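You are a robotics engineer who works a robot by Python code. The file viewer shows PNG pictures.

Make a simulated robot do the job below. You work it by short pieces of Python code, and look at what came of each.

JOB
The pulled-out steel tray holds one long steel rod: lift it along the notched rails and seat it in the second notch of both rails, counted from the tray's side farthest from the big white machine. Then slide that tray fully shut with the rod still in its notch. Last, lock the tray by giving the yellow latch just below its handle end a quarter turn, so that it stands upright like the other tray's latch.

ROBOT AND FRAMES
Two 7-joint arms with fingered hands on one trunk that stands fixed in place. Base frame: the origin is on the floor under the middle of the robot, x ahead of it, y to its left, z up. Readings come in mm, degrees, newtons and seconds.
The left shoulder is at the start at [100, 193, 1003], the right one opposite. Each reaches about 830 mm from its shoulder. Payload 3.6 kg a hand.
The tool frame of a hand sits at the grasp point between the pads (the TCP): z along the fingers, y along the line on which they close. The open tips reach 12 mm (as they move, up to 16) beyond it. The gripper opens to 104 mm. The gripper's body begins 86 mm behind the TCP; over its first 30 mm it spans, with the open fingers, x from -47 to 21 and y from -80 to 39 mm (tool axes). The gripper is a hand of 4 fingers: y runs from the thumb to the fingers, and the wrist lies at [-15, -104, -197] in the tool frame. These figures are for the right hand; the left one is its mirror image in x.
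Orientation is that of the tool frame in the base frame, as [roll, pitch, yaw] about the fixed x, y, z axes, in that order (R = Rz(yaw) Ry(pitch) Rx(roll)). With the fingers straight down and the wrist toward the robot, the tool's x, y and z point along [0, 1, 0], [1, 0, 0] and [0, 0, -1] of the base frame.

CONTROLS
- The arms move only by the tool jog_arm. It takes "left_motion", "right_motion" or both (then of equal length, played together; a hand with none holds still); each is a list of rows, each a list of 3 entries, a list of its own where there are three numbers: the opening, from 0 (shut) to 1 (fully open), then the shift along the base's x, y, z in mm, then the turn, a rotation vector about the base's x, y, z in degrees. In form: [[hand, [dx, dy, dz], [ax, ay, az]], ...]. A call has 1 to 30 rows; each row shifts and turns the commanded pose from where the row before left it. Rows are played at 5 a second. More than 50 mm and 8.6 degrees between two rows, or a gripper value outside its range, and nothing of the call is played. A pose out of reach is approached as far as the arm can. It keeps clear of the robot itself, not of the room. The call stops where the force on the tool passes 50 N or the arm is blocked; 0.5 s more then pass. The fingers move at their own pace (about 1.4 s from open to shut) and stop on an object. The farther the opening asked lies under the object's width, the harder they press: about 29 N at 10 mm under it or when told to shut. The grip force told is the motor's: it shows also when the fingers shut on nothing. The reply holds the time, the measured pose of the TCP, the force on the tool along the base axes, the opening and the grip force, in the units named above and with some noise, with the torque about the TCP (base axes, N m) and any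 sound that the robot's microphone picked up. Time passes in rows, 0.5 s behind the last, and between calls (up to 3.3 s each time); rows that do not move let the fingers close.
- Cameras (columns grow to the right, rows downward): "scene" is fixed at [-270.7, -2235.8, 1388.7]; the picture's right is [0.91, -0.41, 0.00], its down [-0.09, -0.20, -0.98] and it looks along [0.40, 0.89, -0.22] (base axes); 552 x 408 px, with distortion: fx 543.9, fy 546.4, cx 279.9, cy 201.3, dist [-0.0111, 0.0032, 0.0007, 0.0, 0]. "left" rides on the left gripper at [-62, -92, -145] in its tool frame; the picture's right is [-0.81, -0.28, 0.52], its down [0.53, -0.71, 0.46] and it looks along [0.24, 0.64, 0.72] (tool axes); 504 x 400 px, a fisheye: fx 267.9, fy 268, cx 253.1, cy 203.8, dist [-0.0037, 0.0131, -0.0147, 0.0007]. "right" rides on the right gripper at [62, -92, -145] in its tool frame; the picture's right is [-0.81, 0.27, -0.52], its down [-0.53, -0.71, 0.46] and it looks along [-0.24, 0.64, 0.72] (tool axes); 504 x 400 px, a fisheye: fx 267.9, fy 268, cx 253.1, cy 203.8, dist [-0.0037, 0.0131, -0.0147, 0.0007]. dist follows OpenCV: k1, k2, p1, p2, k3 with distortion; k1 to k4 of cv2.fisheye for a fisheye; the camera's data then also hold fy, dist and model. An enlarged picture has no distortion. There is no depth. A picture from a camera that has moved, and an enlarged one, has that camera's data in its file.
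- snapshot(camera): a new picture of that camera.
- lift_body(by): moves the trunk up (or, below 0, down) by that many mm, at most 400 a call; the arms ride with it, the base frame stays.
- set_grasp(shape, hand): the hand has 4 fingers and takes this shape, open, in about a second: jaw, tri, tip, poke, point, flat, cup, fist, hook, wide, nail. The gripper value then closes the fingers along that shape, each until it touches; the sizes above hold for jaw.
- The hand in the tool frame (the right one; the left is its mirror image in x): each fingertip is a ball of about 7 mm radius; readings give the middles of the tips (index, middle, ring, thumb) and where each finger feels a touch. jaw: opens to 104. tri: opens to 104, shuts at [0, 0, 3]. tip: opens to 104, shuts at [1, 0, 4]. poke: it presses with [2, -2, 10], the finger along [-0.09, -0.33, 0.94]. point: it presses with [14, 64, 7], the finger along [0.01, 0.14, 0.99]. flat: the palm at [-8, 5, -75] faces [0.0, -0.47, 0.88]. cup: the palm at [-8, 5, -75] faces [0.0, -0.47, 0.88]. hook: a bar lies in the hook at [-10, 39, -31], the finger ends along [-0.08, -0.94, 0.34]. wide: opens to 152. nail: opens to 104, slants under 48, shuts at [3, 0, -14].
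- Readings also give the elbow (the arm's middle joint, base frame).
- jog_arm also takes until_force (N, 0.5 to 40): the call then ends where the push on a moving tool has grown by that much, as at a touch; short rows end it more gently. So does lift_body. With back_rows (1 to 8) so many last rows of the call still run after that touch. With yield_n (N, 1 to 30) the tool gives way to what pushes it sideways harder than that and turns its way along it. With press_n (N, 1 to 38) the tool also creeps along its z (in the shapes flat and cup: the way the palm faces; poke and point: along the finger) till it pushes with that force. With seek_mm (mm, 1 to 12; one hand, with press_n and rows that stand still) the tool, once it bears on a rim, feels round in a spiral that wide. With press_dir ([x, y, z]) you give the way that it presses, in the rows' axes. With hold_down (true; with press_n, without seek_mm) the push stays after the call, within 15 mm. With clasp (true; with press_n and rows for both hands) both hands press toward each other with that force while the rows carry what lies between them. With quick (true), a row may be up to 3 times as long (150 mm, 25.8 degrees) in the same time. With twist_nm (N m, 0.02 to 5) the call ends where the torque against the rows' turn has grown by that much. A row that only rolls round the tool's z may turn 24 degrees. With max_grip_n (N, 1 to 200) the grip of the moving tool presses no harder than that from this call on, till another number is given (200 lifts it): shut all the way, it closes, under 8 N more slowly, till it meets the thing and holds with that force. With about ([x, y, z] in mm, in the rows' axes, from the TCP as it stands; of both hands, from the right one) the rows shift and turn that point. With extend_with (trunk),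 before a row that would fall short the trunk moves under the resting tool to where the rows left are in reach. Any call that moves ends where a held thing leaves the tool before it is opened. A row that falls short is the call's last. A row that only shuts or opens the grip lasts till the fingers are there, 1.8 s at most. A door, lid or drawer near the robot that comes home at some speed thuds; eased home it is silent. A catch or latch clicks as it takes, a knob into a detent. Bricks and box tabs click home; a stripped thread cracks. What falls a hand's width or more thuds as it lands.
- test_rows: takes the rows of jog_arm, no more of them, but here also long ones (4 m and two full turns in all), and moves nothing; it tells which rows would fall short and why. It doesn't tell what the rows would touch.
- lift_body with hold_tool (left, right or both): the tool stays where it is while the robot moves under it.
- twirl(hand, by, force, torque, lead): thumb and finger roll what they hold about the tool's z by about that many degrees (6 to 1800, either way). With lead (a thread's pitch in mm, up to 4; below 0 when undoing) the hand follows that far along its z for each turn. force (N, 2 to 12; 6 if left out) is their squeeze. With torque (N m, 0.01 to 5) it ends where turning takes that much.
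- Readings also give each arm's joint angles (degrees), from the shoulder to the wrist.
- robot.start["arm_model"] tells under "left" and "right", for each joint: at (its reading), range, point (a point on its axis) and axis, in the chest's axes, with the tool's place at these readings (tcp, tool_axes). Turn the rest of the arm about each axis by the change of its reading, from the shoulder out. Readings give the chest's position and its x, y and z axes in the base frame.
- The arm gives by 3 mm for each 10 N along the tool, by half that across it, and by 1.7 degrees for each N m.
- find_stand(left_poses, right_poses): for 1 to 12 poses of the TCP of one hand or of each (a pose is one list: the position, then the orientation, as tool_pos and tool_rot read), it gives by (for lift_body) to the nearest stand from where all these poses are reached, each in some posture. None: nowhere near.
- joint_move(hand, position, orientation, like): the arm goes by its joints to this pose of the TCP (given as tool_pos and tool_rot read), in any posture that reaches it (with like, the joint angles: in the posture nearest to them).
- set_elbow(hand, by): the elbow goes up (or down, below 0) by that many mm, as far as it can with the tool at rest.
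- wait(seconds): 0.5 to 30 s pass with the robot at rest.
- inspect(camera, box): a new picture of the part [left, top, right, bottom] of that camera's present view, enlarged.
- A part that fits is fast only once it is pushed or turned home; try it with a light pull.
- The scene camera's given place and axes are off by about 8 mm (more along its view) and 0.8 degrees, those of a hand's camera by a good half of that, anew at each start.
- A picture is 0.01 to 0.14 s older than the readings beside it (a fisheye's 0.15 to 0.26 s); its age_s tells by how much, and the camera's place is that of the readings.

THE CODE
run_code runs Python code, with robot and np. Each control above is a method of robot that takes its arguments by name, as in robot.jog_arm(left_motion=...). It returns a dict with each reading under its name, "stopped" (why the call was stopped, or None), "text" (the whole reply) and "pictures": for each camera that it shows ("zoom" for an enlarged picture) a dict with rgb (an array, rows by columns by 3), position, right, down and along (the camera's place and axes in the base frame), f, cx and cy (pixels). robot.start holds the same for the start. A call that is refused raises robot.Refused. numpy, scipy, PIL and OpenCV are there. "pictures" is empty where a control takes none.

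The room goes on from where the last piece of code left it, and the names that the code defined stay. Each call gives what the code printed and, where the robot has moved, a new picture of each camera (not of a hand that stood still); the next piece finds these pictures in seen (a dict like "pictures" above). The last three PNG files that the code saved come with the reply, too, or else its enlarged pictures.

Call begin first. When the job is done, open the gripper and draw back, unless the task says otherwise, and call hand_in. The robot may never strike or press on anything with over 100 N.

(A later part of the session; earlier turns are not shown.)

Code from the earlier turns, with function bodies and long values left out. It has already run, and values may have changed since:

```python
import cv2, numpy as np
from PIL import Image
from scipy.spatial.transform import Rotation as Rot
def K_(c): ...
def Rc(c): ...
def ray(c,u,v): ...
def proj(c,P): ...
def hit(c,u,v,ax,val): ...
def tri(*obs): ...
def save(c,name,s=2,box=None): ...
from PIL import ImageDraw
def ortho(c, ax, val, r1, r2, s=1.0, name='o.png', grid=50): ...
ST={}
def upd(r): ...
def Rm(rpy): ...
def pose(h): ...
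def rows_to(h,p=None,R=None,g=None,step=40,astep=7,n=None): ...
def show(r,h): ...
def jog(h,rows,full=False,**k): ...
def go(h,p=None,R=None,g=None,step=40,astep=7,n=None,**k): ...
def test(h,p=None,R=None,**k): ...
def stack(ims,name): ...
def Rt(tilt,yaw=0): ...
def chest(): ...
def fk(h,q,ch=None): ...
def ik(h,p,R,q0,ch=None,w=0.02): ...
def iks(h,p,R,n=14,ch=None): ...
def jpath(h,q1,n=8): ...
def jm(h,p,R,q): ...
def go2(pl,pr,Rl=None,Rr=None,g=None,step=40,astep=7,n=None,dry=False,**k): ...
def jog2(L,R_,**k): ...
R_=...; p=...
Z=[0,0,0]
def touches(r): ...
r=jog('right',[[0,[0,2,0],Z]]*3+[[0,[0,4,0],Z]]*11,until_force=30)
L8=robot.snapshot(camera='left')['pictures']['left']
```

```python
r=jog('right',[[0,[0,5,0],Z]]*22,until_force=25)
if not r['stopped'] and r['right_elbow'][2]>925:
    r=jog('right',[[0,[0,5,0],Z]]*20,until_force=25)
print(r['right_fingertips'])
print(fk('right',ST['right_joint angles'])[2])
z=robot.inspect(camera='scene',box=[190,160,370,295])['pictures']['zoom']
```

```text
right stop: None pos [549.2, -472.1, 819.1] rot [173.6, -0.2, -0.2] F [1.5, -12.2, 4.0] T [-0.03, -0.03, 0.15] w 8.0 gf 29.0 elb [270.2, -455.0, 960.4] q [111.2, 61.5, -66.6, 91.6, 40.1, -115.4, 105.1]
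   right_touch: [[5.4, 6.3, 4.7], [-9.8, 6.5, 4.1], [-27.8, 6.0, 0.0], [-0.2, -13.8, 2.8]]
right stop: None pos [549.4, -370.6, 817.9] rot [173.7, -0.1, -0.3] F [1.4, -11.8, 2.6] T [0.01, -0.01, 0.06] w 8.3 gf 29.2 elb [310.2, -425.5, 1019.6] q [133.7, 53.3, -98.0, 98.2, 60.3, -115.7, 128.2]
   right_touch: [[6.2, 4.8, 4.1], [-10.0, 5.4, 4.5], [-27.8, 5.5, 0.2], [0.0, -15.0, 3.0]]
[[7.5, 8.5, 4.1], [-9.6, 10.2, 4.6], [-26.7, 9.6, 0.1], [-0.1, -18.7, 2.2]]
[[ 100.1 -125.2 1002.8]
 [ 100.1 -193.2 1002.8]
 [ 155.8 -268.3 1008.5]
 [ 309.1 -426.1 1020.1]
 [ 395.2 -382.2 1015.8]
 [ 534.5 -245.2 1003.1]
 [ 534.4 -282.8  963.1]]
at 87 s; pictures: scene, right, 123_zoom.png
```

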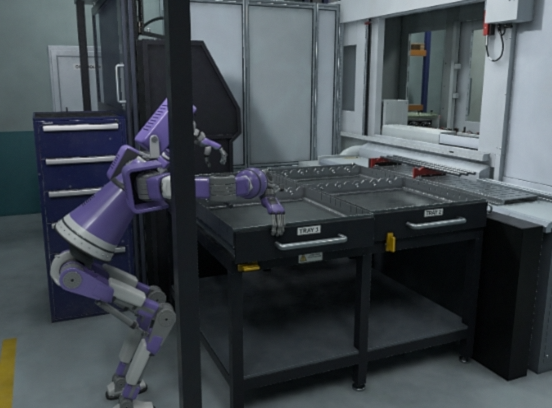

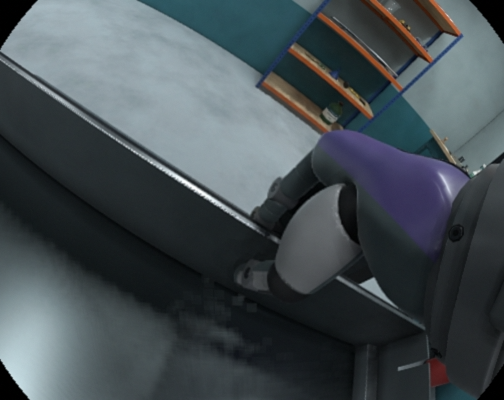

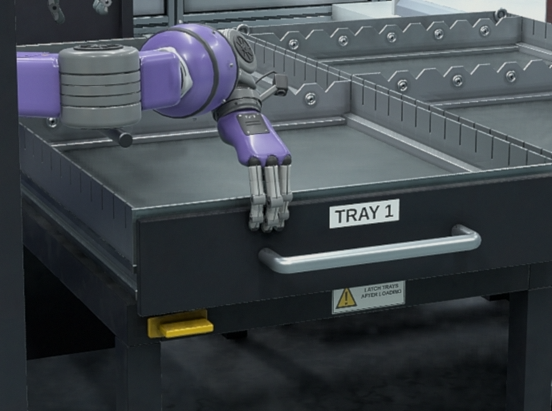

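```python
print(robot.test_rows(right_motion=[[0,[0,3,0],Z]]*25)['text'])
r=jog('right',[[0,[0,3,0],Z]]*25,until_force=14,full=True)
z=robot.inspect(camera='scene',box=[220,225,290,290])['pictures']['zoom']
z=robot.inspect(camera='scene',box=[345,200,425,265])['pictures']['zoom']
```

```text
every row is in reach
right fingertips at the last pose, as now bent (base frame): [[557.0, -301.0, 814.0], [540.0, -302.0, 813.0], [523.0, -302.0, 818.0], [550.0, -273.0, 813.0]]
time: 91.4
left_tool_pos: [520.7, 329.1, 986.7]
left_tool_rot: [171.8, -0.3, 89.8]
left_ft_force: [0.0, 0.1, 1.1]
left_wrist_torque: [0.01, -0.01, 0.05]
left_grip_width: 55.6
left_gripper_force: 0.1
left_shape: jaw
left_fingertips: [[-5.9, 35.9, 3.8], [10.6, 36.4, 4.5], [26.7, 36.1, 0.6], [0.3, -35.6, 3.5]]
left_joint angles: [97.4, 62.7, -14.6, 116.4, 66.6, -102.5, 30.4]
left_elbow: [241.7, 467.4, 948.5]
right_tool_pos: [549.3, -323.1, 819.3]
right_tool_rot: [173.3, -0.2, -0.1]
right_ft_force: [3.7, -8.0, 1.4]
right_wrist_torque: [-0.02, 0.0, 0.22]
right_grip_width: 8.5
right_gripper_force: 29.3
right_shape: jaw
right_fingertips: [[5.6, 10.8, 4.5], [-12.0, 11.3, 4.1], [-28.0, 11.9, 0.7], [0.2, -17.1, 2.5]]
right_touch: [[5.2, 6.7, 5.1], [-12.1, 7.1, 4.7], [-28.1, 8.4, 1.3], [-0.3, -12.4, 2.8]]
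right_joint angles: [146.0, 44.9, -114.8, 99.1, 72.7, -110.4, 138.6]
right_elbow: [332.8, -393.0, 1065.0]
right joints allow a turn about the tool's z of: [50.0, -280.0]
trunk travel left (down, up): [-233.0, 303.0]
chest position: [85.4, -1.3, 1012.6]
chest axes: [[0.7893, 0.0005, -0.614], [0.0, 1.0, 0.0008], [0.614, -0.0006, 0.7893]]
heard: thud
stopped in row 20 (right hand): the force on the tool changed by as much as was asked; the commanded pose now lies on the row's line, as far along as the tool got
at 91 s; pictures: scene, right, 127_zoom.png, 128_zoom.png
```

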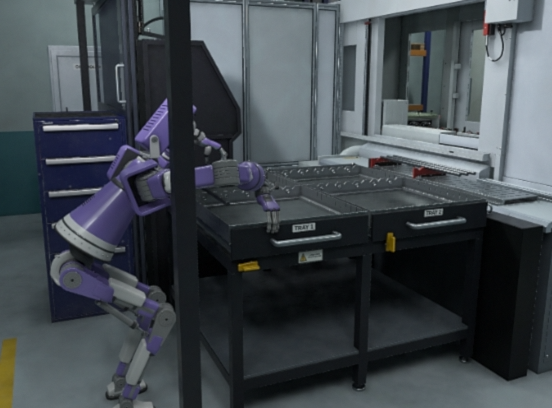

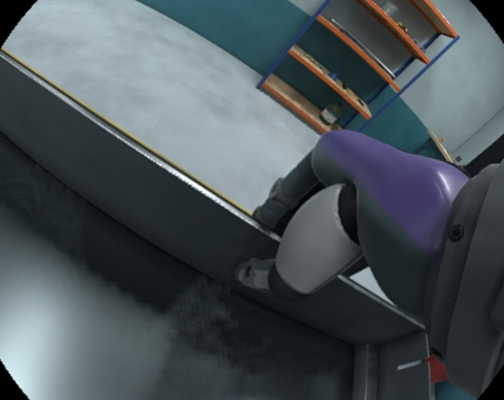

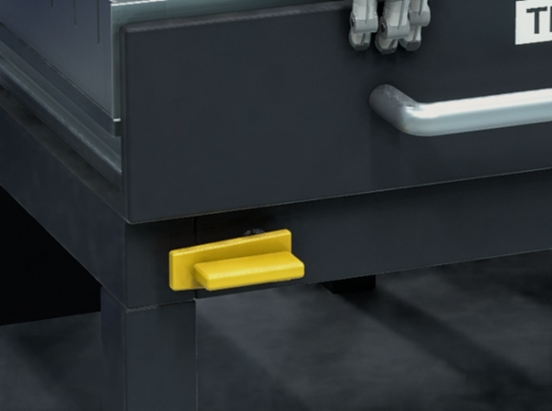

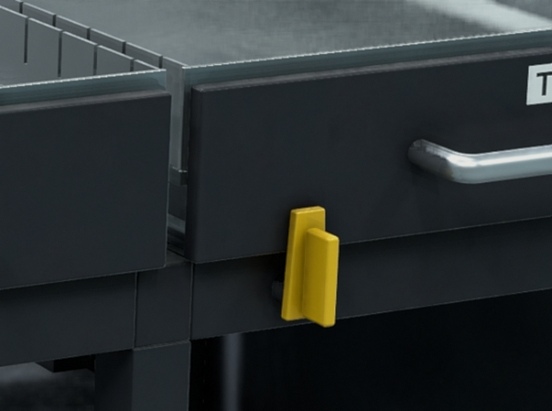

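```python
r=jog('right',[[0,[0,1,0],Z]]*10,until_force=14)
r=upd(robot.wait(seconds=0.6));show(r,'right');print(r['right_mean force'],r['right_fingertips'])
```

```text
right stop: stopped in row 10 (right hand): the force on the tool changed by as much as was asked; the commanded pose now lies on the row's line, as far along as the tool got pos [551.1, -322.0, 818.7] rot [173.0, -0.2, 0.1] F [2.5, -7.8, 0.2] T [-0.08, -0.06, 0.19] w 8.9 gf 28.8 elb [333.7, -390.9, 1064.0] q [145.7, 44.7, -114.4, 99.2, 72.4, -110.8, 138.6]
   right_touch: [[4.5, 8.1, 5.4], [-11.6, 7.8, 4.3], [-28.9, 8.9, -0.2], [-2.0, -11.0, 2.4]]
right stop: None pos [551.0, -322.0, 818.6] rot [173.4, -0.1, 0.3] F [3.6, -7.0, 2.7] T [-0.08, -0.01, 0.2] w 8.9 gf 29.3 elb [335.4, -394.4, 1060.9] q [145.6, 44.9, -114.2, 99.2, 72.5, -110.6, 138.2]
[3.36, -7.06, 2.12] [[5.4, 12.0, 4.6], [-11.3, 12.7, 5.5], [-28.4, 13.3, 1.0], [-0.7, -16.3, 2.5]]
at 94 s; pictures: scene
```

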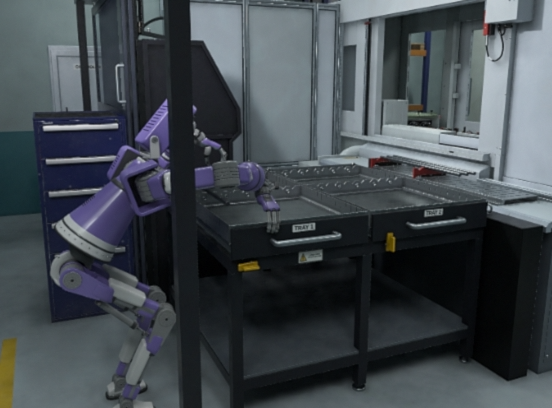

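```python
r=jog('right',[[0.3,Z,Z],[0.6,[0,-3,0],Z],[0.6,Z,Z],[0.6,Z,Z]])
r=jog('right',[[0.6,[0,0,8],Z]]*8,until_force=6)
if not r['stopped']:
    r=go('right',[550,-380,960],Rt(10,-60),step=25)
    r=go('right',[560,-400,980],Rt(15,-15),step=25)
robot.wait(seconds=0.5)
R9=robot.snapshot(camera='right')['pictures']['right']
ortho(R9,2,850,(340,1400),(-500,100),1,'a.png')
zA=robot.inspect(camera='scene',box=[220,225,290,290])['pictures']['zoom']
zB=robot.inspect(camera='scene',box=[345,200,425,265])['pictures']['zoom']
stack([ortho(zA,1,-345,(630,790),(360,560),4,None,grid=20),ortho(zB,1,-345,(620,780),(1000,1200),4,None,grid=20)],'b.png')
```

```text
right stop: None pos [551.0, -322.9, 817.8] rot [173.7, -0.2, -0.1] F [0.4, -0.6, -0.6] T [-0.02, 0.02, -0.01] w 61.2 gf 0.1 elb [332.5, -396.1, 1062.7] q [145.4, 45.3, -114.0, 99.2, 72.4, -110.3, 138.4]
right stop: None pos [549.8, -321.8, 881.4] rot [173.7, -0.2, -0.1] F [-0.1, -0.1, -0.2] T [-0.01, 0.0, 0.04] w 61.2 gf 0.0 elb [324.1, -393.7, 1086.0] q [151.0, 45.2, -111.0, 97.9, 75.3, -115.8, 133.6]
right stop: None pos [550.2, -380.3, 958.1] rot [170.2, 0.1, 30.0] F [0.0, -0.3, -0.3] T [0.0, -0.04, -0.02] w 61.3 gf 0.0 elb [251.1, -454.6, 1088.9] q [160.4, 61.4, -106.4, 108.3, 61.4, -106.5, 95.6]
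right stop: None pos [560.2, -399.5, 979.7] rot [165.1, 0.1, 74.9] F [-0.2, -1.3, 0.0] T [-0.02, 0.04, -0.01] w 61.3 gf 0.0 elb [171.4, -495.4, 1027.6] q [151.0, 80.8, -87.1, 111.4, 65.9, -75.6, 45.6]
at 104 s; pictures: scene, right, a.png, b.png
```

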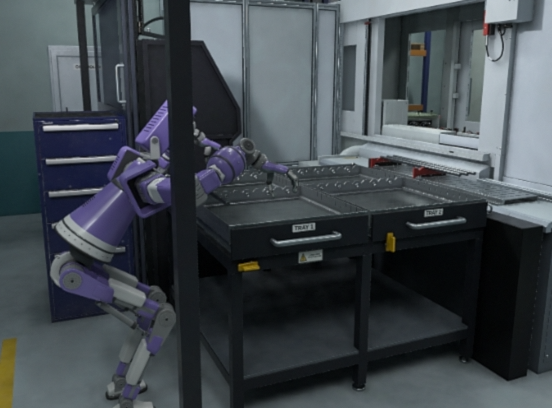

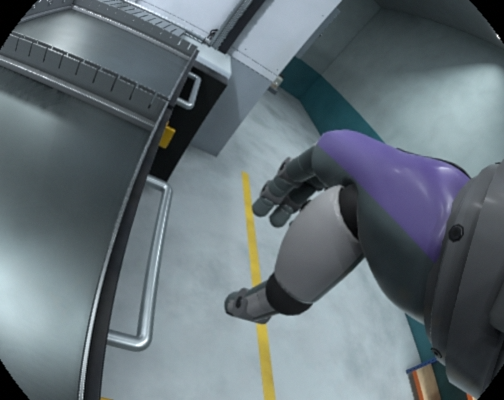

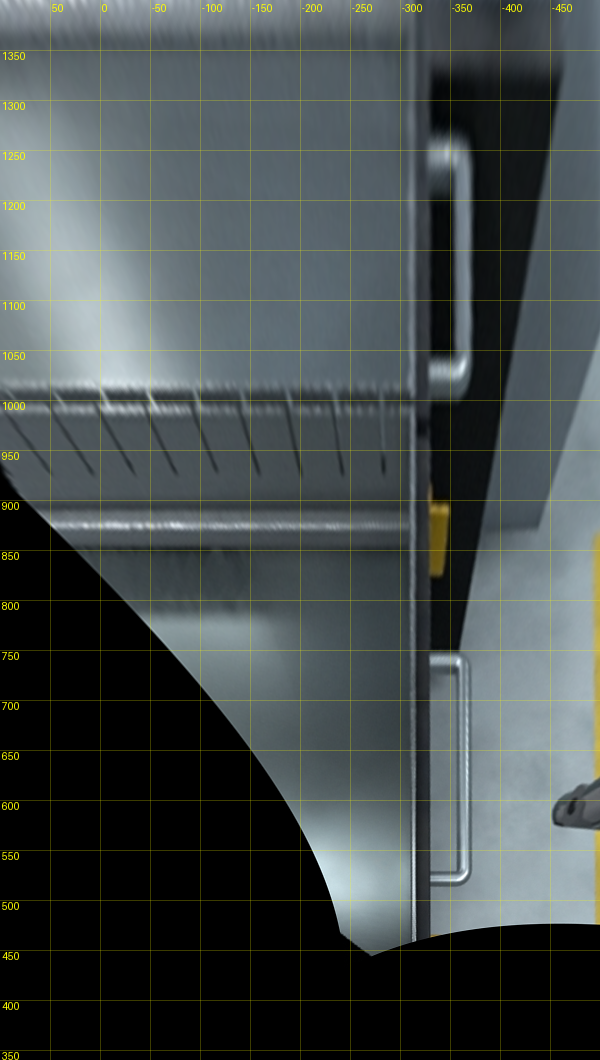

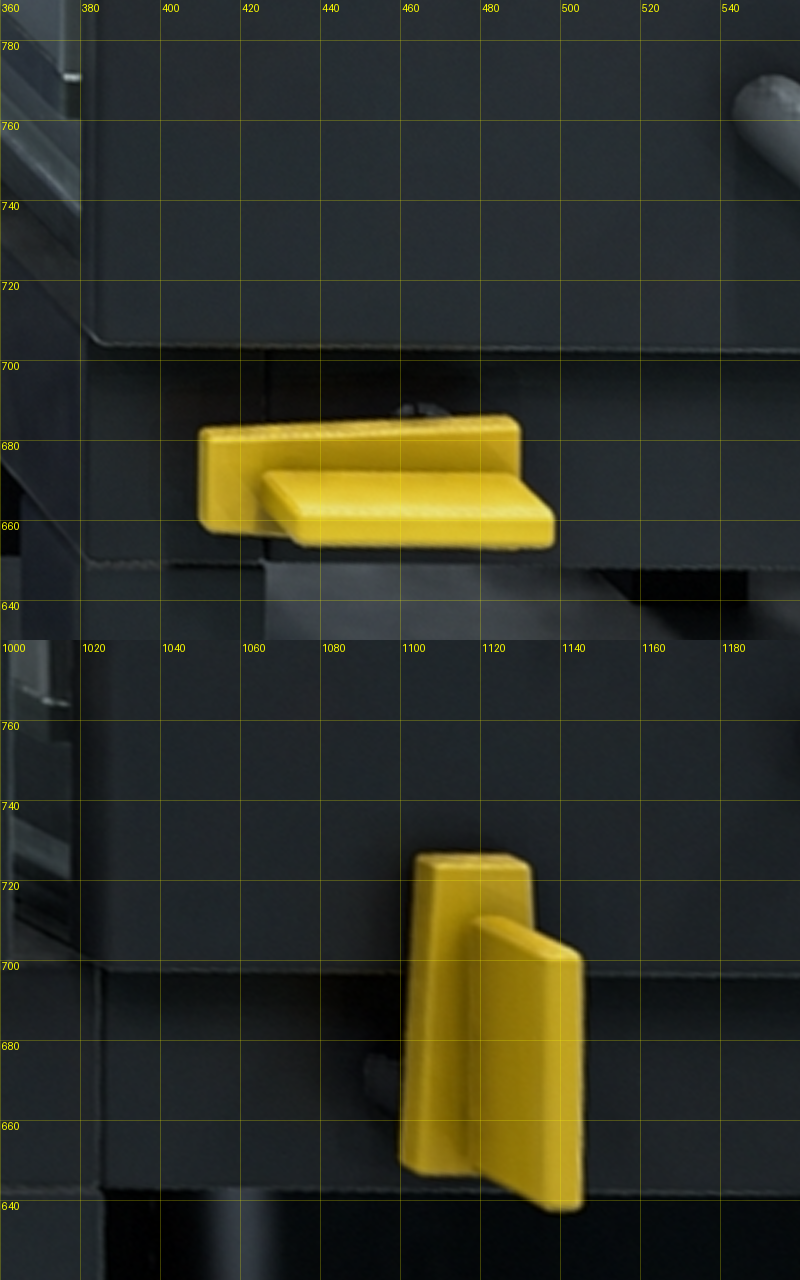

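```python
def Rl(psi,th,pit=0):
    # hand pointing at +y, fingers on top; psi: yaw toward +x; pit: nose down; th: latch turn about +y
    B=Rot.from_matrix(np.array([[-1,0,0],[0,0,1],[0,1,0]],float).T)
    return Rot.from_euler('y',th,degrees=True)*Rot.from_euler('z',-psi,degrees=True)*Rot.from_euler('x',-pit,degrees=True)*B
piv=np.array([465,-358,682.])
def Pl(th,off=(-20,0,0)): return piv+Rot.from_euler('y',th,degrees=True).apply(off)
for psi,pit in((0,0),(15,0),(30,0),(20,15),(30,20),(45,15)):
    ps=[Pl(t).tolist()+Rl(psi,t,pit).as_euler('xyz',degrees=True).tolist() for t in(0,45,90)]
    print(psi,pit,robot.find_stand(right_poses=ps)['text'])
def chm(l):
    a=np.radians(37.8-l*4.7/88);return np.array([84.6-l*0.17,0,1016+l]),np.array([[np.cos(a),0,-np.sin(a)],[0,1,0],[np.sin(a),0,np.cos(a)]]).T
for l in(-100,-180):
  for psi,pit in((20,10),(35,10)):
    for t in(0,90):
        print(l,psi,pit,t);iks('right',Pl(t),Rl(psi,t,pit),n=6,ch=chm(l))
```

```text
0 0 by: -200.0
15 0 by: -200.0
30 0 by: -200.0
20 15 by: -200.0
30 20 by: -100.0
45 15 by: -100.0
-100 20 10 0
   [ 44.8  60.9 -16.8  63.3   4.3  98.6  66.5] elb [ 148.8 -461.1  743.9] margin 16
   [ 54.6  68.5 -40.5  63.3  17.2 100.3  57.2] elb [ 164.  -476.   777.3] margin 15
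   [  54.4   27.1   40.2   63.2  131.9 -113.   -77.7] elb [ 190.7 -351.4  642.6] margin 2
   [ 65.1  71.6 -58.6  63.3  24.2 102.1  52.3] elb [ 176.  -480.8  794.7] margin 13
   [  54.4   27.1   40.2   63.2  131.9 -113.   -77.7] elb [ 190.7 -351.4  642.6] margin 2
-100 20 10 90
   [  48.8   41.4   32.1   84.   -73.5   97.3 -170. ] elb [ 162.8 -410.6  682. ] margin 2
   [ 78.7  89.8 -62.2  84.   -4.5  62.9 149.3] elb [ 143.  -504.5  888.1] margin 23
   [ 49.4  89.6 -32.7  84.   -4.8  62.9 149.5] elb [ 142.5 -504.5  887.2] margin 22
   [  59.8   29.8   43.2   84.    90.5 -113.    12.4] elb [ 211.4 -364.8  658.4] margin 2
   [  48.8   41.4   32.1   84.   -73.5   97.3 -170. ] elb [ 162.7 -410.6  682. ] margin 2
   [ 43.4  48.3  26.6  84.  115.1 -89.5   7. ] elb [ 143.2 -434.1  704.4] margin 26
-100 35 10 0
   [23.4 64.6 -5.5 78.3 15.1 83.6 52.3] elb [  97.5 -473.2  763.9] margin 31
   [ 50.6  79.6 -53.9  78.3  37.   91.6  36. ] elb [ 143.6 -495.2  825.4] margin 23
   [  58.    11.8   63.1   78.2  114.3 -113.   -70.8] elb [ 205.8 -281.7  615.5] margin 2
   [ 50.3  79.5 -53.5  78.3  36.9  91.5  36.1] elb [ 143.3 -495.2  825.2] margin 23
   [  50.5   16.3   53.7   78.2  123.4 -105.   -75.5] elb [ 170.8 -302.5  613.9] margin 10
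-100 35 10 90
   [  42.6   51.2   28.    93.   -75.5   88.9 -170. ] elb [ 140.1 -444.3  717.1] margin 2
   [ 75.   95.2 -53.3  93.  -19.5  53.5 157.1] elb [ 128.4 -505.5  915.6] margin 15
   [ 12.9 122.9 -25.3  93.   34.1  57.9 117.1] elb [ 219.  -461.5 1026.2] margin 24
   [  59.3   32.5   40.    92.9   83.2 -113.    11.6] elb [ 208.3 -376.   665.4] margin 2
   [  42.5   51.2   28.    93.   -75.5   88.9 -170. ] elb [ 140.1 -444.3  717.1] margin 2
   [ 39.3  55.1  26.2  92.9 108.7 -84.5   8.6] elb [ 131.1 -455.7  732.7] margin 30
-180 20 10 0
   [30.4 75.1 -4.4 80.3 17.5 91.4 64.2] elb [ 132.3 -493.5  733.7] margin 24
   [ 69.8  86.  -58.9  80.3  31.3  96.8  52.3] elb [ 160.4 -502.2  783.9] margin 18
   [  65.7   20.3   54.4   80.3  126.4 -113.   -54.9] elb [ 234.4 -323.   556.6] margin 2
   [ 60.4  85.5 -48.4  80.3  30.4  96.4  53.1] elb [ 157.9 -502.   780.6] margin 19
   [ 33.4  79.4 -12.9  80.3  22.6  93.   59.7] elb [ 140.8 -498.1  752.5] margin 22
-180 20 10 90
   [  40.8   59.4   30.9   91.6  -53.6   84.  -165.4] elb [ 136.8 -468.7  673.1] margin 7
   [ 77.   99.7 -50.4  91.6  -1.8  63.7 156.1] elb [ 129.7 -504.   857. ] margin 16
   [ 26.3 122.5 -31.3  91.6  37.   72.8 125.9] elb [ 207.7 -464.   956.8] margin 24
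   [  66.5   35.7   42.9   91.5   99.  -113.    26.6] elb [ 228.2 -390.6  599.6] margin 2
   [  33.6   65.    30.3   91.6  -46.5   78.6 -170. ] elb [ 125.  -481.7  700.3] margin 2
   [ 46.4  54.4  32.3  91.5 120.5 -89.3  18. ] elb [ 150.4 -455.4  651.9] margin 26
-180 35 10 0
   [ 6.8 64.9 23.4 93.2 14.5 75.  60.6] elb [  69.8 -480.1  711.2] margin 40
   [ 78.7  94.4 -77.5  93.2  44.   89.3  35.3] elb [ 136.4 -505.9  820.8] margin 26
   [  69.7    9.6   69.3   93.2  113.5 -113.   -51.9] elb [ 253.4 -271.6  544.8] margin 2
   [ 53.4  95.4 -54.7  93.2  46.3  91.1  33.5] elb [ 144.9 -505.5  828.5] margin 24
   [ 53.9  17.8  55.2  93.2 127.5 -96.8 -61.7] elb [ 178.2 -310.5  535.1] margin 18
-180 35 10 90
   [  37.1   66.    33.7   97.8  -60.9   82.2 -164.2] elb [ 132.5 -484.2  706.5] margin 8
   [ 58.7 111.1 -35.1  97.8  -2.5  55.6 152.4] elb [ 133.1 -489.7  920.9] margin 20
   [ 29.6 133.5 -35.9  97.8  37.4  64.5 120.7] elb [ 213.  -430.7 1006.8] margin 13
   [  66.6   41.2   38.4   97.7   93.7 -113.    24.8] elb [ 223.5 -411.8  618.3] margin 2
   [ 45.   60.6  32.8  97.7 113.2 -88.4  18.9] elb [ 147.3 -472.1  680.8] margin 27
at 104 s; pictures: scene
```

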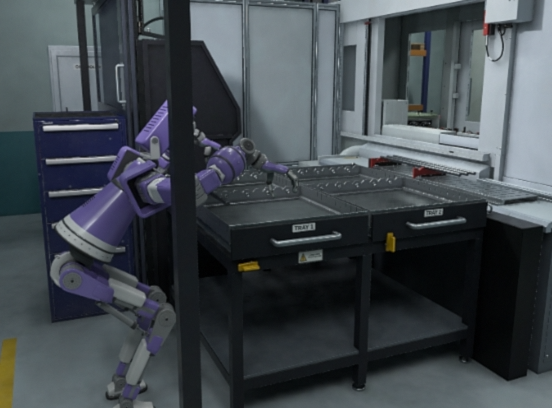

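```python
test('left',[450,400,1130],Rt(8))
r=go('left',[450,400,1130],Rt(8))
r=go('right',[500,-570,980],Rt(20,-15),g=0.5)
r=upd(robot.lift_body(by=-70));show(r,'right');show(r,'left');print(r['chest position'],r['chest axes'])
z=robot.inspect(camera='scene',box=[40,90,340,400])
```

```text
every row is in reach
left fingertips at the last pose, as now bent (base frame): [[486.0, 393.0, 1131.0], [486.0, 410.0, 1131.0], [486.0, 426.0, 1135.0], [415.0, 399.0, 1122.0]]
left stop: None pos [448.7, 400.9, 1129.8] rot [171.9, 0.2, 89.7] F [0.3, -0.5, -0.2] T [-0.01, 0.01, 0.03] w 55.6 gf 0.0 elb [212.1, 479.4, 1048.8] q [140.3, 70.9, -36.7, 97.6, 82.4, -112.9, 20.2]
right stop: None pos [501.5, -567.6, 985.2] rot [160.2, -0.2, 75.5] F [-0.1, -0.2, 0.1] T [-0.01, -0.04, -0.02] w 51.4 gf 0.1 elb [82.4, -504.4, 1001.9] q [145.0, 98.3, -79.7, 96.7, 78.7, -61.8, 13.0]
right stop: None pos [499.0, -570.6, 912.2] rot [160.2, -0.1, 75.4] F [0.0, 0.2, -0.8] T [0.02, 0.01, -0.01] w 51.6 gf 0.1 elb [60.4, -490.0, 995.1] q [97.9, 110.2, -42.8, 99.4, 92.3, -46.7, 13.5]
left stop: None pos [449.1, 400.8, 1059.8] rot [171.8, 0.0, 89.9] F [-0.6, 0.1, -0.4] T [-0.03, 0.0, 0.0] w 55.6 gf 0.1 elb [226.0, 483.2, 976.4] q [145.8, 72.0, -35.8, 99.2, 84.3, -115.2, 21.4]
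[105.9, -0.2, 937.9] [[0.7448, -0.0001, -0.6672], [0.0, 1.0, -0.0002], [0.6672, 0.0002, 0.7448]]
at 109 s; pictures: scene, right, left, 153_zoom.png
```

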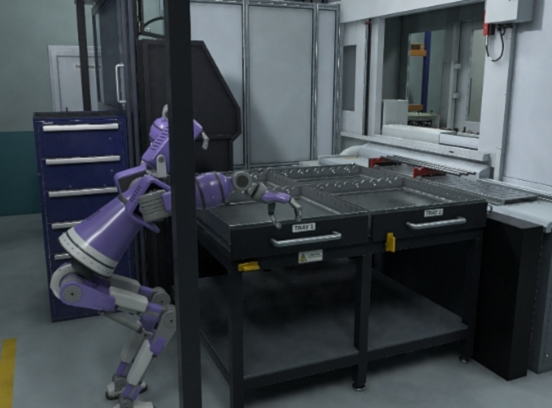

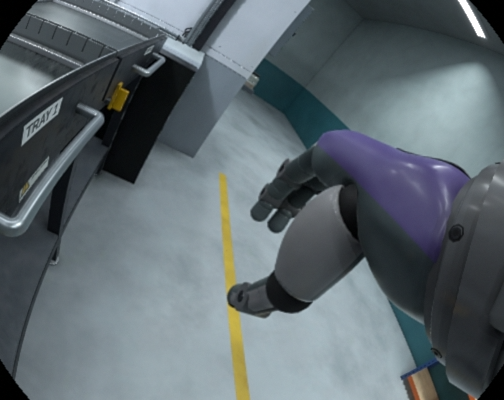

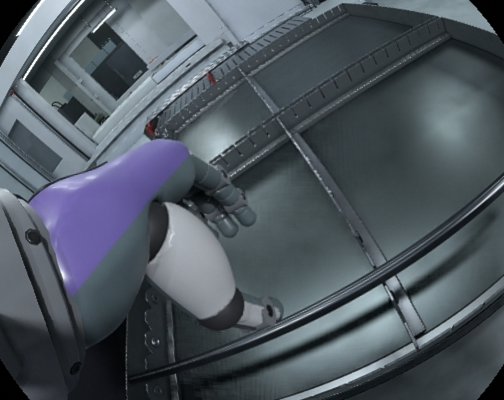

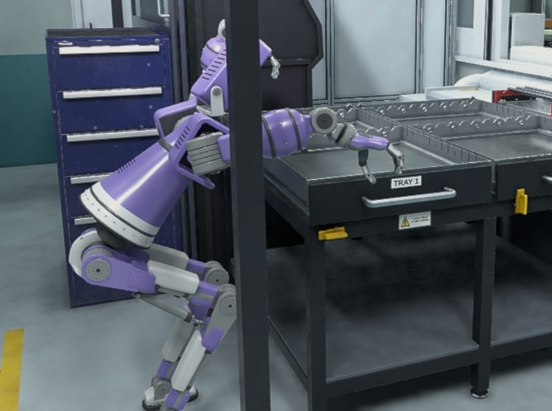

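```python
r=upd(robot.lift_body(by=-60));show(r,'right');show(r,'left');print(r['chest position'],r['chest axes'])
pre=np.array([425,-450,700.])
for th in(0,45,90):
    q,e=ik('right',Pl(th),Rl(20,th,10),[55,80,-45,75,20,90,60+th]);print(th,q,round(e,2),fk('right',q)[2][3])
q,e=ik('right',pre,Rl(20,0,10),[55,80,-45,70,22,97,55]);print(q,e);jpath('right',q,10)
```

```text
right stop: None pos [498.4, -570.4, 851.4] rot [160.1, -0.1, 75.4] F [1.2, -0.4, -0.3] T [-0.03, 0.05, 0.03] w 51.6 gf 0.1 elb [58.2, -480.2, 957.3] q [95.3, 117.4, -42.2, 101.2, 100.2, -40.8, 10.8]
left stop: None pos [448.3, 401.1, 1000.1] rot [171.8, 0.0, 89.8] F [-0.6, -0.7, 0.3] T [0.01, -0.01, 0.03] w 55.6 gf 0.1 elb [229.2, 486.2, 914.6] q [155.9, 74.5, -41.7, 100.3, 87.9, -115.4, 22.4]
[125.3, 0.2, 873.9] [[0.7052, 0.0, -0.709], [0.0, 1.0, -0.0001], [0.709, 0.0, 0.7052]]
0 [ 51.6  80.7 -43.8  76.1  26.7  98.7  51.4] 0.0 [ 168.3 -497.1  792.1]
45 [ 54.7  97.9 -53.2  90.6  32.   76.6  84.8] 0.01 [ 153.3 -504.7  882.3]
90 [ 56.2 101.2 -42.8  91.4   6.7  63.2 144.1] 0.01 [ 152.4 -502.4  904.4]
[ 46.6  73.9 -23.6  53.   19.5 113.   70.2] 0.04354372573816497
  tcp [ 498.8 -570.3  853.2] elb [  56.4 -478.5  957.2] wr [ 334.8 -543.4 1002.9]
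  tcp [ 558.  -596.   880.6] elb [  83.2 -487.8  948.1] wr [ 361.8 -559.2  981.4]
  tcp [ 601.4 -606.8  904.8] elb [ 107.8 -495.1  934.5] wr [ 385.5 -574.8  953.7]
  tcp [ 628.  -602.5  919.4] elb [ 129.4 -500.4  916.8] wr [ 404.7 -590.1  919.9]
  tcp [ 637.7 -584.9  919.1] elb [ 147.5 -503.7  895.6] wr [ 418.4 -604.7  880.4]
  tcp [ 630.5 -557.6  900.9] elb [ 161.3 -504.8  871.5] wr [ 425.3 -618.4  836. ]
  tcp [ 605.8 -525.4  865.1] elb [ 170.5 -503.9  845.3] wr [ 424.4 -630.7  787.6]
  tcp [ 563.3 -493.6  814.9] elb [ 174.9 -501.   817.9] wr [ 414.7 -641.2  736.4]
  tcp [ 502.6 -467.2  757. ] elb [ 174.2 -496.   790.1] wr [ 395.6 -649.4  683.7]
  tcp [ 425. -450.  700.] elb [ 168.6 -489.   762.8] wr [ 366.5 -654.6  631.5]
at 110 s; pictures: scene, right, left
```

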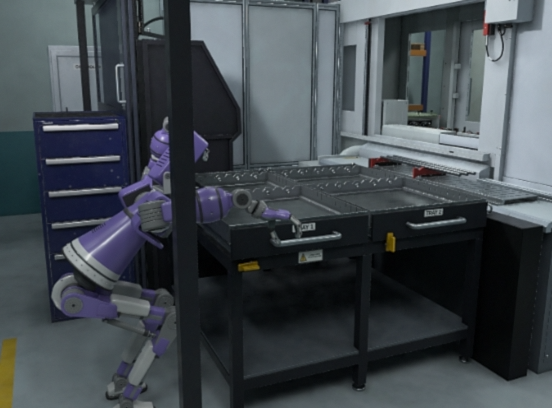

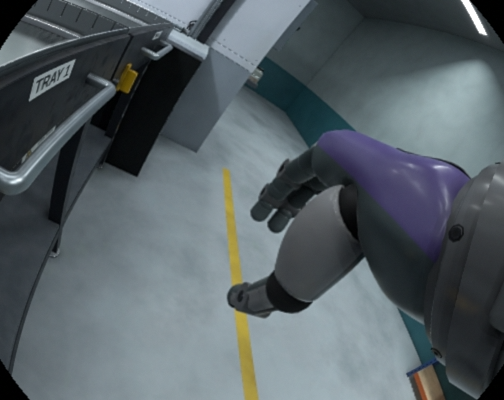

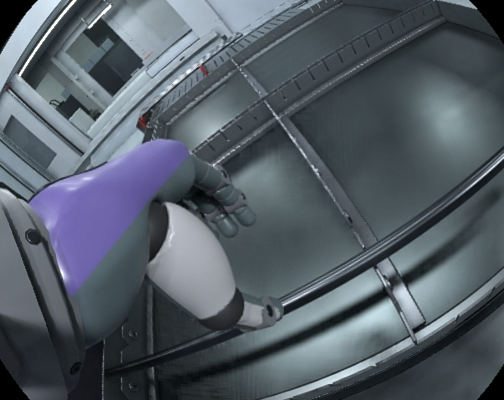

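```python
pre=np.array([420,-445,690.])
q1,e=ik('right',pre,Rl(30,0,10),[50,80,-40,70,22,97,55]);print(q1,e)
q0=np.array(ST['right_joint angles'])
for s in(0.4,0.72,1.0):
    q=q0+(q1-q0)*s;p,R_,_=fk('right',q);print(p)
    r=jm('right',p,Rot.from_matrix(R_),q)
    if r['stopped']:break
robot.wait(seconds=0.5)
RA=robot.snapshot(camera='right')['pictures']['right']
ortho(RA,1,-345,(600,800),(340,600),3.5,'a.png',grid=20)
z=robot.inspect(camera='scene',box=[190,210,330,315])
```

```text
[ 41.6  85.5 -43.4  65.   38.7 109.1  49.7] 0.004674072595164142
[ 621.3 -595.5  852. ]
right stop: None pos [620.9, -594.6, 852.1] rot [122.2, 1.2, 85.4] F [0.6, 0.3, 0.5] T [-0.03, 0.0, -0.02] w 51.8 gf 0.0 elb [131.6, -497.2, 926.2] q [73.6, 105.1, -42.6, 86.9, 75.8, 19.3, 26.7]
[ 580.5 -513.3  775.5]
Traceback (most recent call last):
  File "code34", line 7, in <module>
    r=jm('right',p,Rot.from_matrix(R_),q)
  File "code11", line 3, in jm
    r=upd(robot.joint_move(hand=h,position=list(map(float,p)),orientation=R.as_euler('xyz',degrees=True).tolist(),like=list(map(float,q))));show(r,h);return r
          ~~~~~~~~~~~~~~~~^^^^^^^^^^^^^^^^^^^^^^^^^^^^^^^^^^^^^^^^^^^^^^^^^^^^^^^^^^^^^^^^^^^^^^^^^^^^^^^^^^^^^^^^^^^^^^^^^^^^^^^^^^^^^^^^
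Refused: it found no way there; nothing moved
at 112 s; pictures: scene, right
```

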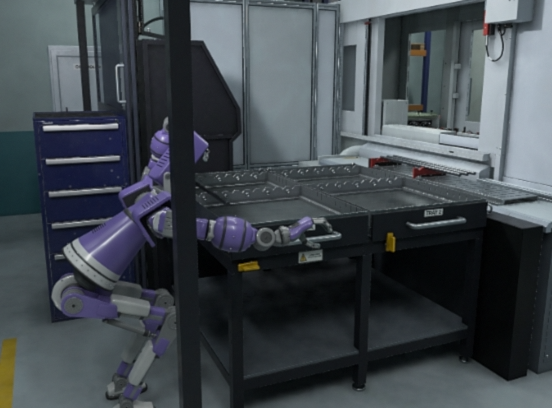

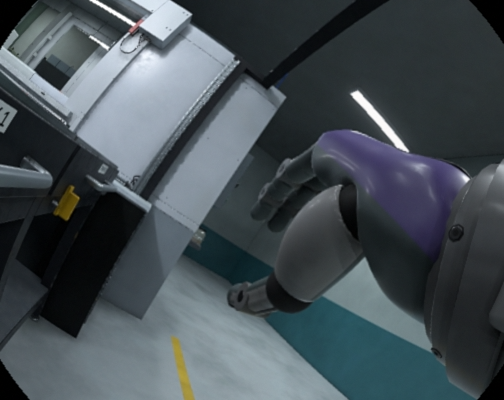

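```python
import warnings;warnings.filterwarnings('ignore')
def tst(h,p,R,**k):
    t=robot.test_rows(**{h+'_motion':rows_to(h,p,R,**k)})['text'];print('   ',t.split('\n')[0])
print('mid');tst('right',p,Rot.from_matrix(R_))
for psi,pit in((30,10),(30,25),(45,10),(45,25),(15,25),(0,30)):
    print(psi,pit);tst('right',Pl(0),Rl(psi,0,pit));tst('right',[425,-440,700],Rl(psi,0,pit))
for th in (45,90):
    print(th);tst('right',Pl(th),Rl(20,th,10))
```

```text
mid
    every row is in reach
30 10
    every row is in reach
    every row is in reach
30 25
    every row is in reach
    every row is in reach
45 10
    every row is in reach
    every row is in reach
45 25
    every row is in reach
    every row is in reach
15 25
    every row is in reach
    every row is in reach
0 30
    every row is in reach
    right hand would fall short: row 13, 14 (row 13: joint 6 at its end (1 is at the shoulder); short by 17.0 mm and 6.0 degrees; no clear posture reaches the last pose from here; it does with the tool turned by [-15.0, 0.0, 0.0] degrees about the base axes; with extend_with the robot looks for a place from which the rows are in reach)
45
    every row is in reach
90
    every row is in reach
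at 112 s; pictures: scene
```

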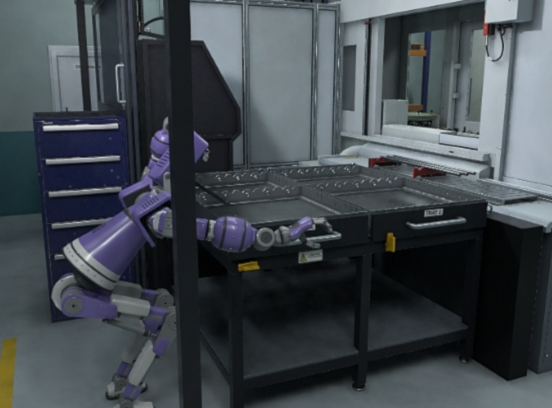

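```python
r=go('right',[540,-520,760],Rl(55,0,15),step=20,astep=4)
if not r['stopped']: r=go('right',[430,-445,695],Rl(30,0,10),step=15,astep=3)
robot.wait(seconds=0.5)
RA=robot.snapshot(camera='right')['pictures']['right']
ortho(RA,1,-345,(600,800),(340,600),3.5,'a.png',grid=20)
z=robot.inspect(camera='scene',box=[190,210,330,315])['pictures']['zoom'];save(z,'b.png',1.5)
```

```text
right stop: None pos [540.2, -519.3, 757.2] rot [105.1, 0.3, 124.7] F [-0.4, -0.4, 0.8] T [-0.03, 0.03, -0.02] w 51.8 gf 0.1 elb [162.9, -504.5, 846.7] q [65.0, 90.8, -53.4, 64.9, 48.2, 81.0, 52.5]
right stop: None pos [431.6, -447.4, 696.3] rot [99.8, -0.2, 150.6] F [-0.3, 0.2, 0.7] T [0.0, 0.0, 0.0] w 51.8 gf 0.1 elb [166.7, -500.0, 815.5] q [57.5, 85.9, -58.3, 64.1, 39.7, 109.1, 51.4]
at 117 s; pictures: scene, right, a.png, b.png
```

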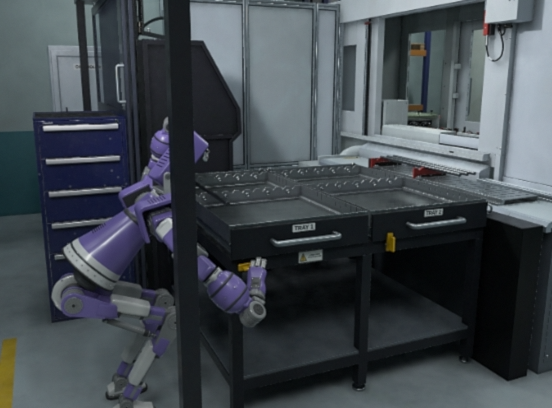

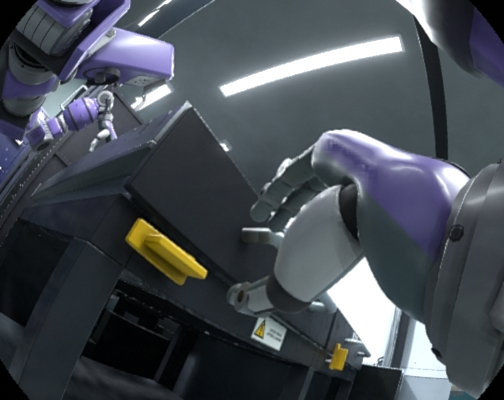

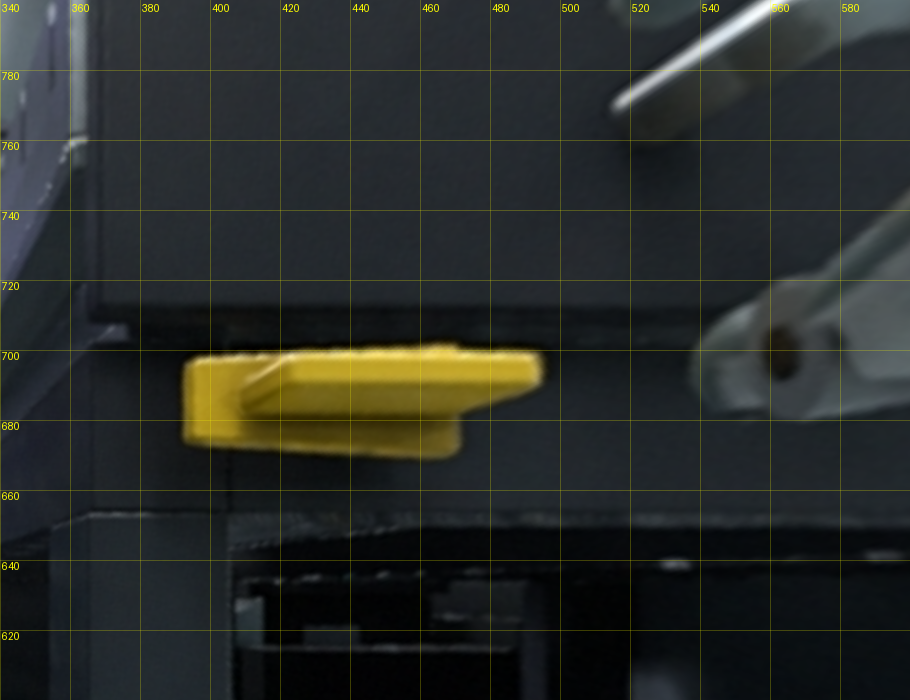

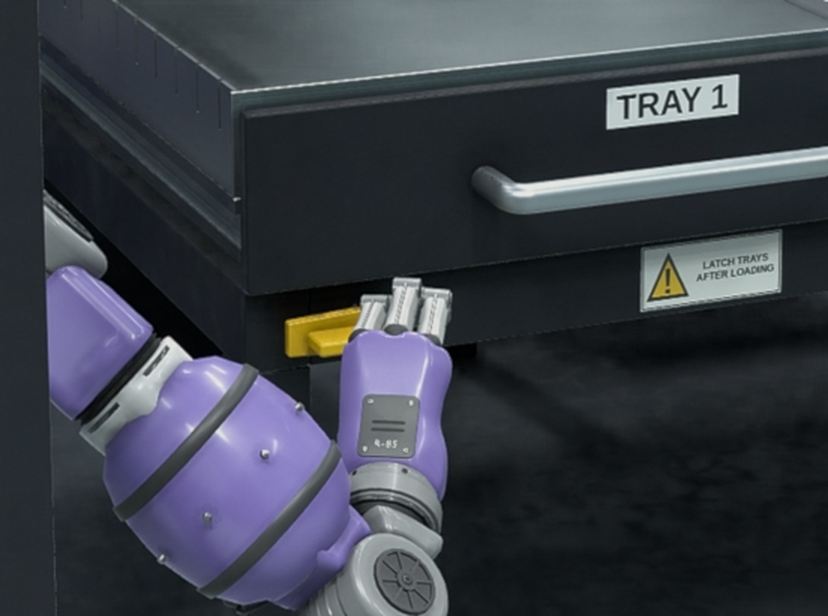

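```python
zRA=robot.inspect(camera='right',box=[110,195,230,315])['pictures']['zoom']
r=go('right',[440,-425,695],Rl(25,40,10),step=15,astep=4)
robot.wait(seconds=0.5)
RB=robot.snapshot(camera='right')['pictures']['right']
r=go('right',[450,-425,700],Rl(20,90,10),step=15,astep=4)
robot.wait(seconds=0.5)
RC=robot.snapshot(camera='right')['pictures']['right']
ims=[ortho(c,1,-345,(630,740),(360,540),4,None,grid=20) for c in(RA,RB,RC)]
stack(ims,'a.png')
for c in(RA,RB,RC):print(c['position'])
```

```text
right stop: None pos [439.2, -425.5, 696.0] rot [119.5, -35.4, 148.8] F [0.1, 0.8, 0.1] T [-0.02, 0.01, 0.01] w 51.8 gf 0.1 elb [153.0, -505.7, 883.1] q [53.6, 98.7, -56.3, 78.6, 34.8, 87.4, 81.3]
right stop: None pos [449.2, -425.2, 699.3] rot [-169.4, -69.7, 89.3] F [1.3, 0.1, -0.1] T [0.0, 0.0, -0.04] w 51.8 gf 0.1 elb [163.6, -503.6, 903.4] q [45.0, 101.9, -37.4, 76.6, 10.3, 77.0, 140.6]
[ 299.4 -553.3  630.4]
[ 302.8 -541.7  726.1]
[ 386.9 -550.9  814.1]
at 124 s; pictures: scene, right, a.png
```

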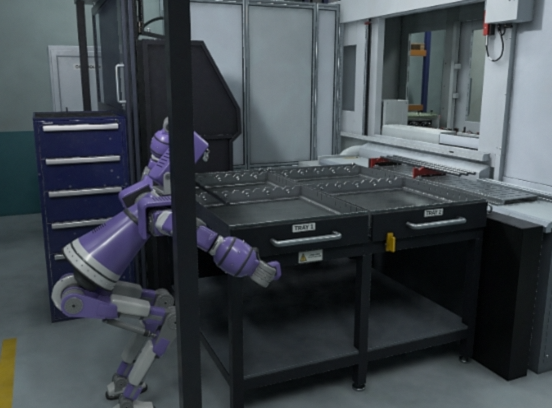

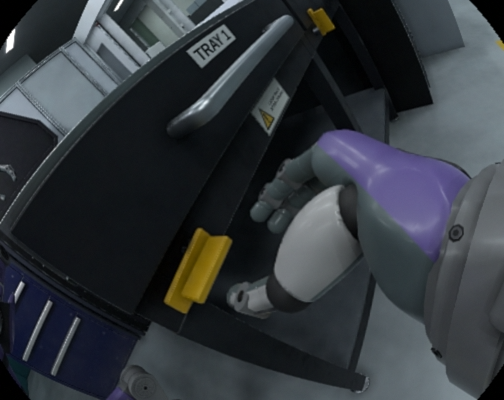

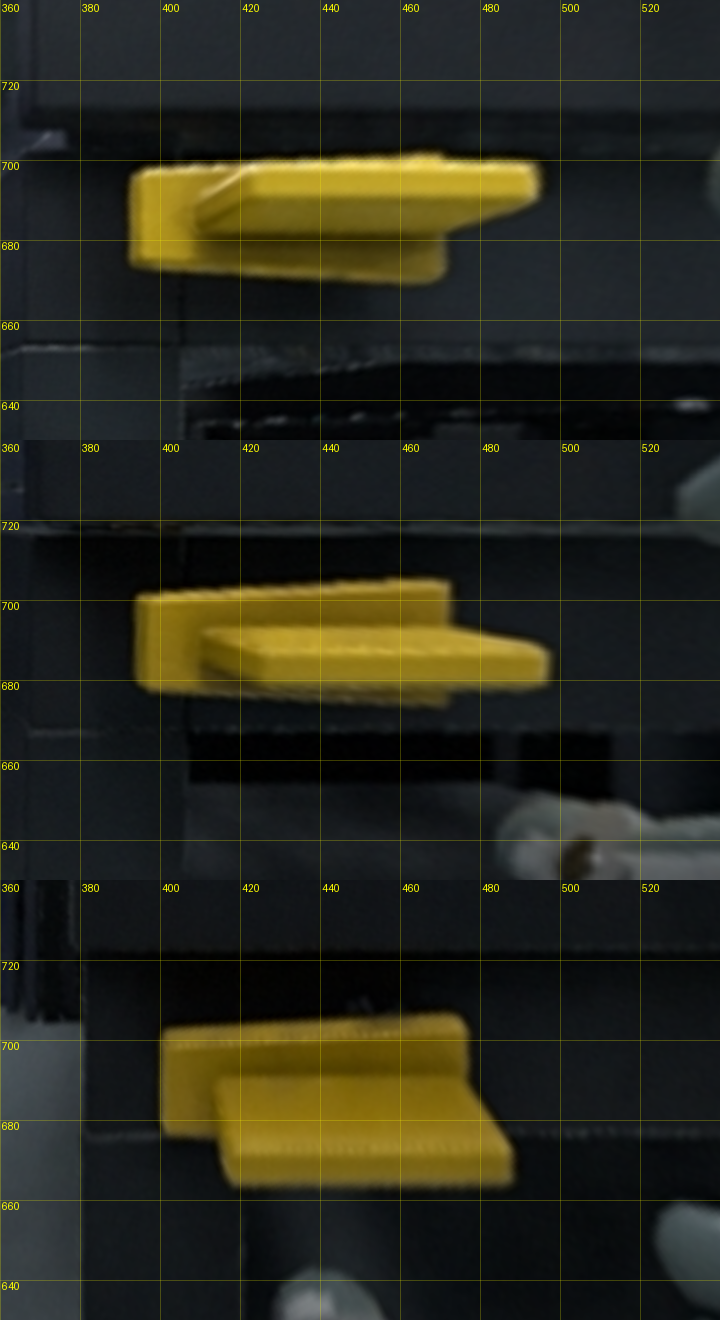

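```python
def triP(obs,y=-345):
    return tri(*[(c,)+tuple(proj(c,[x,y,z])[0]) for c,(x,z) in zip((RA,RB,RC),obs)])
print('fin outer tip',triP([(421,695.5),(425,683),(417,668.5)]))
print('fin outer wide',triP([(494.5,695),(497,683),(488,668.5)]))
print('plate tip',triP([(395.5,686.5),(397,689.5),(400.5,688)]))
print('plate wide',triP([(471,685.5),(472.5,689),(477,688)]))
print('panel corner',triP([(369,712),(368,718),(378,722)]))
zC=robot.inspect(camera='right',box=[150,190,290,330])['pictures']['zoom']
p,R_=pose('right');tp=proj(zC,p+R_.apply(np.array(ST['right_fingertips'])))
im=Image.fromarray(zC['rgb']);d=ImageDraw.Draw(im)
for u,v in tp:d.ellipse([u-3,v-3,u+3,v+3],fill='red')
im.resize((1008,1008)).save('a.png');print(tp)
```

```text
fin outer tip (array([ 410.6, -368.5,  687.6]), [3.0, 0.6, 3.4])
fin outer wide (array([ 474. , -369. ,  687.5]), [1.5, 0.9, 2.3])
plate tip (array([ 399.1, -341.2,  687.6]), [1.6, 1.2, 2.3])
plate wide (array([ 477.2, -340.1,  687. ]), [1.6, 1.1, 2.3])
panel corner (array([ 374.8, -330.1,  716.9]), [1.2, 1.9, 2.9])
[[389.2  95.1]
 [445.1 131.9]
 [509.4 153.1]
 [327.7 380.3]]
at 124 s; pictures: a.png
```

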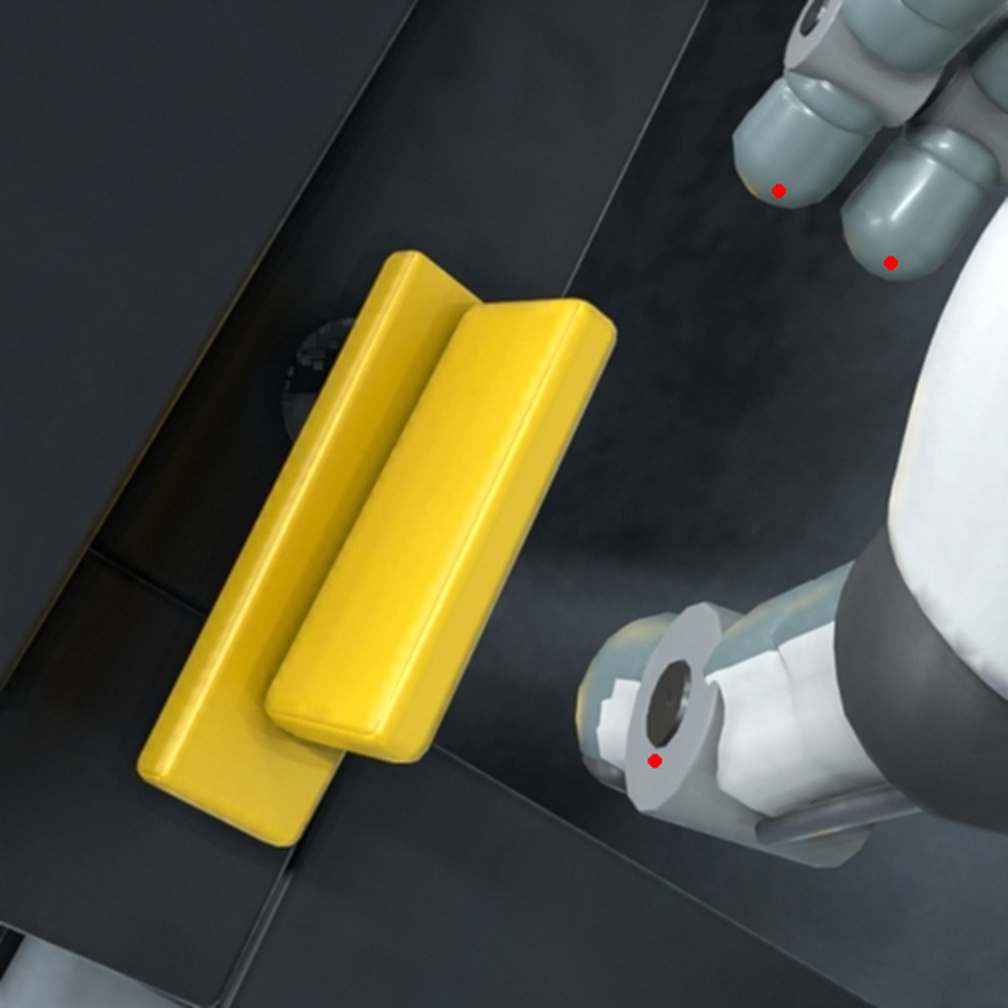

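```python
def corr(c,mode):
    c=dict(c)
    if mode==0: c['cy']=c['cy']-4.6;c['cx']=c['cx']+0.3
    else: c['position']=np.array(c['position'])+3.4*np.array(c['down'])
    return c
for mode in(0,1):
    def triQ(obs,y=-345): return tri(*[(corr(c,mode),)+tuple(proj(c,[x,y,z])[0]) for c,(x,z) in zip((RA,RB,RC),obs)])
    print('fin outer tip',triQ([(421,695.5),(425,683),(417,668.5)]))
    print('fin outer wide',triQ([(494.5,695),(497,683),(488,668.5)]))
    print('plate tip',triQ([(395.5,686.5),(397,689.5),(400.5,688)]))
    print('plate wide',triQ([(471,685.5),(472.5,689),(477,688)]))
    print('panel corner',triQ([(369,712),(368,718),(378,722)]))
zz=dict(zC);im=ortho(zC,1,-318,(670,730),(420,500),9,None,grid=10)
a=np.array(im).astype(float);Image.fromarray(np.clip(a*2.5,0,255).astype(np.uint8)).save('a.png')
```

```text
fin outer tip (array([ 409.4, -369.3,  684.6]), [0.5, 0.3, 0.7])
fin outer wide (array([ 472.8, -369.3,  683.7]), [0.9, 0.6, 0.4])
plate tip (array([ 397.7, -342.4,  684.5]), [1.3, 0.8, 0.9])
plate wide (array([ 475.8, -340.5,  683. ]), [1.2, 0.7, 0.8])
panel corner (array([ 373.9, -331.1,  713.9]), [2.0, 1.8, 0.3])
fin outer tip (array([ 409.7, -369.6,  684.9]), [0.9, 0.2, 1.1])
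fin outer wide (array([ 472.8, -369.9,  684.7]), [0.4, 0.6, 0.3])
plate tip (array([ 398.3, -342.5,  684.9]), [0.7, 0.8, 0.4])
plate wide (array([ 475.9, -341.1,  684.2]), [0.5, 0.8, 0.4])
panel corner (array([ 374.3, -331.4,  714.2]), [1.4, 1.8, 0.5])
at 124 s; pictures: a.png
```

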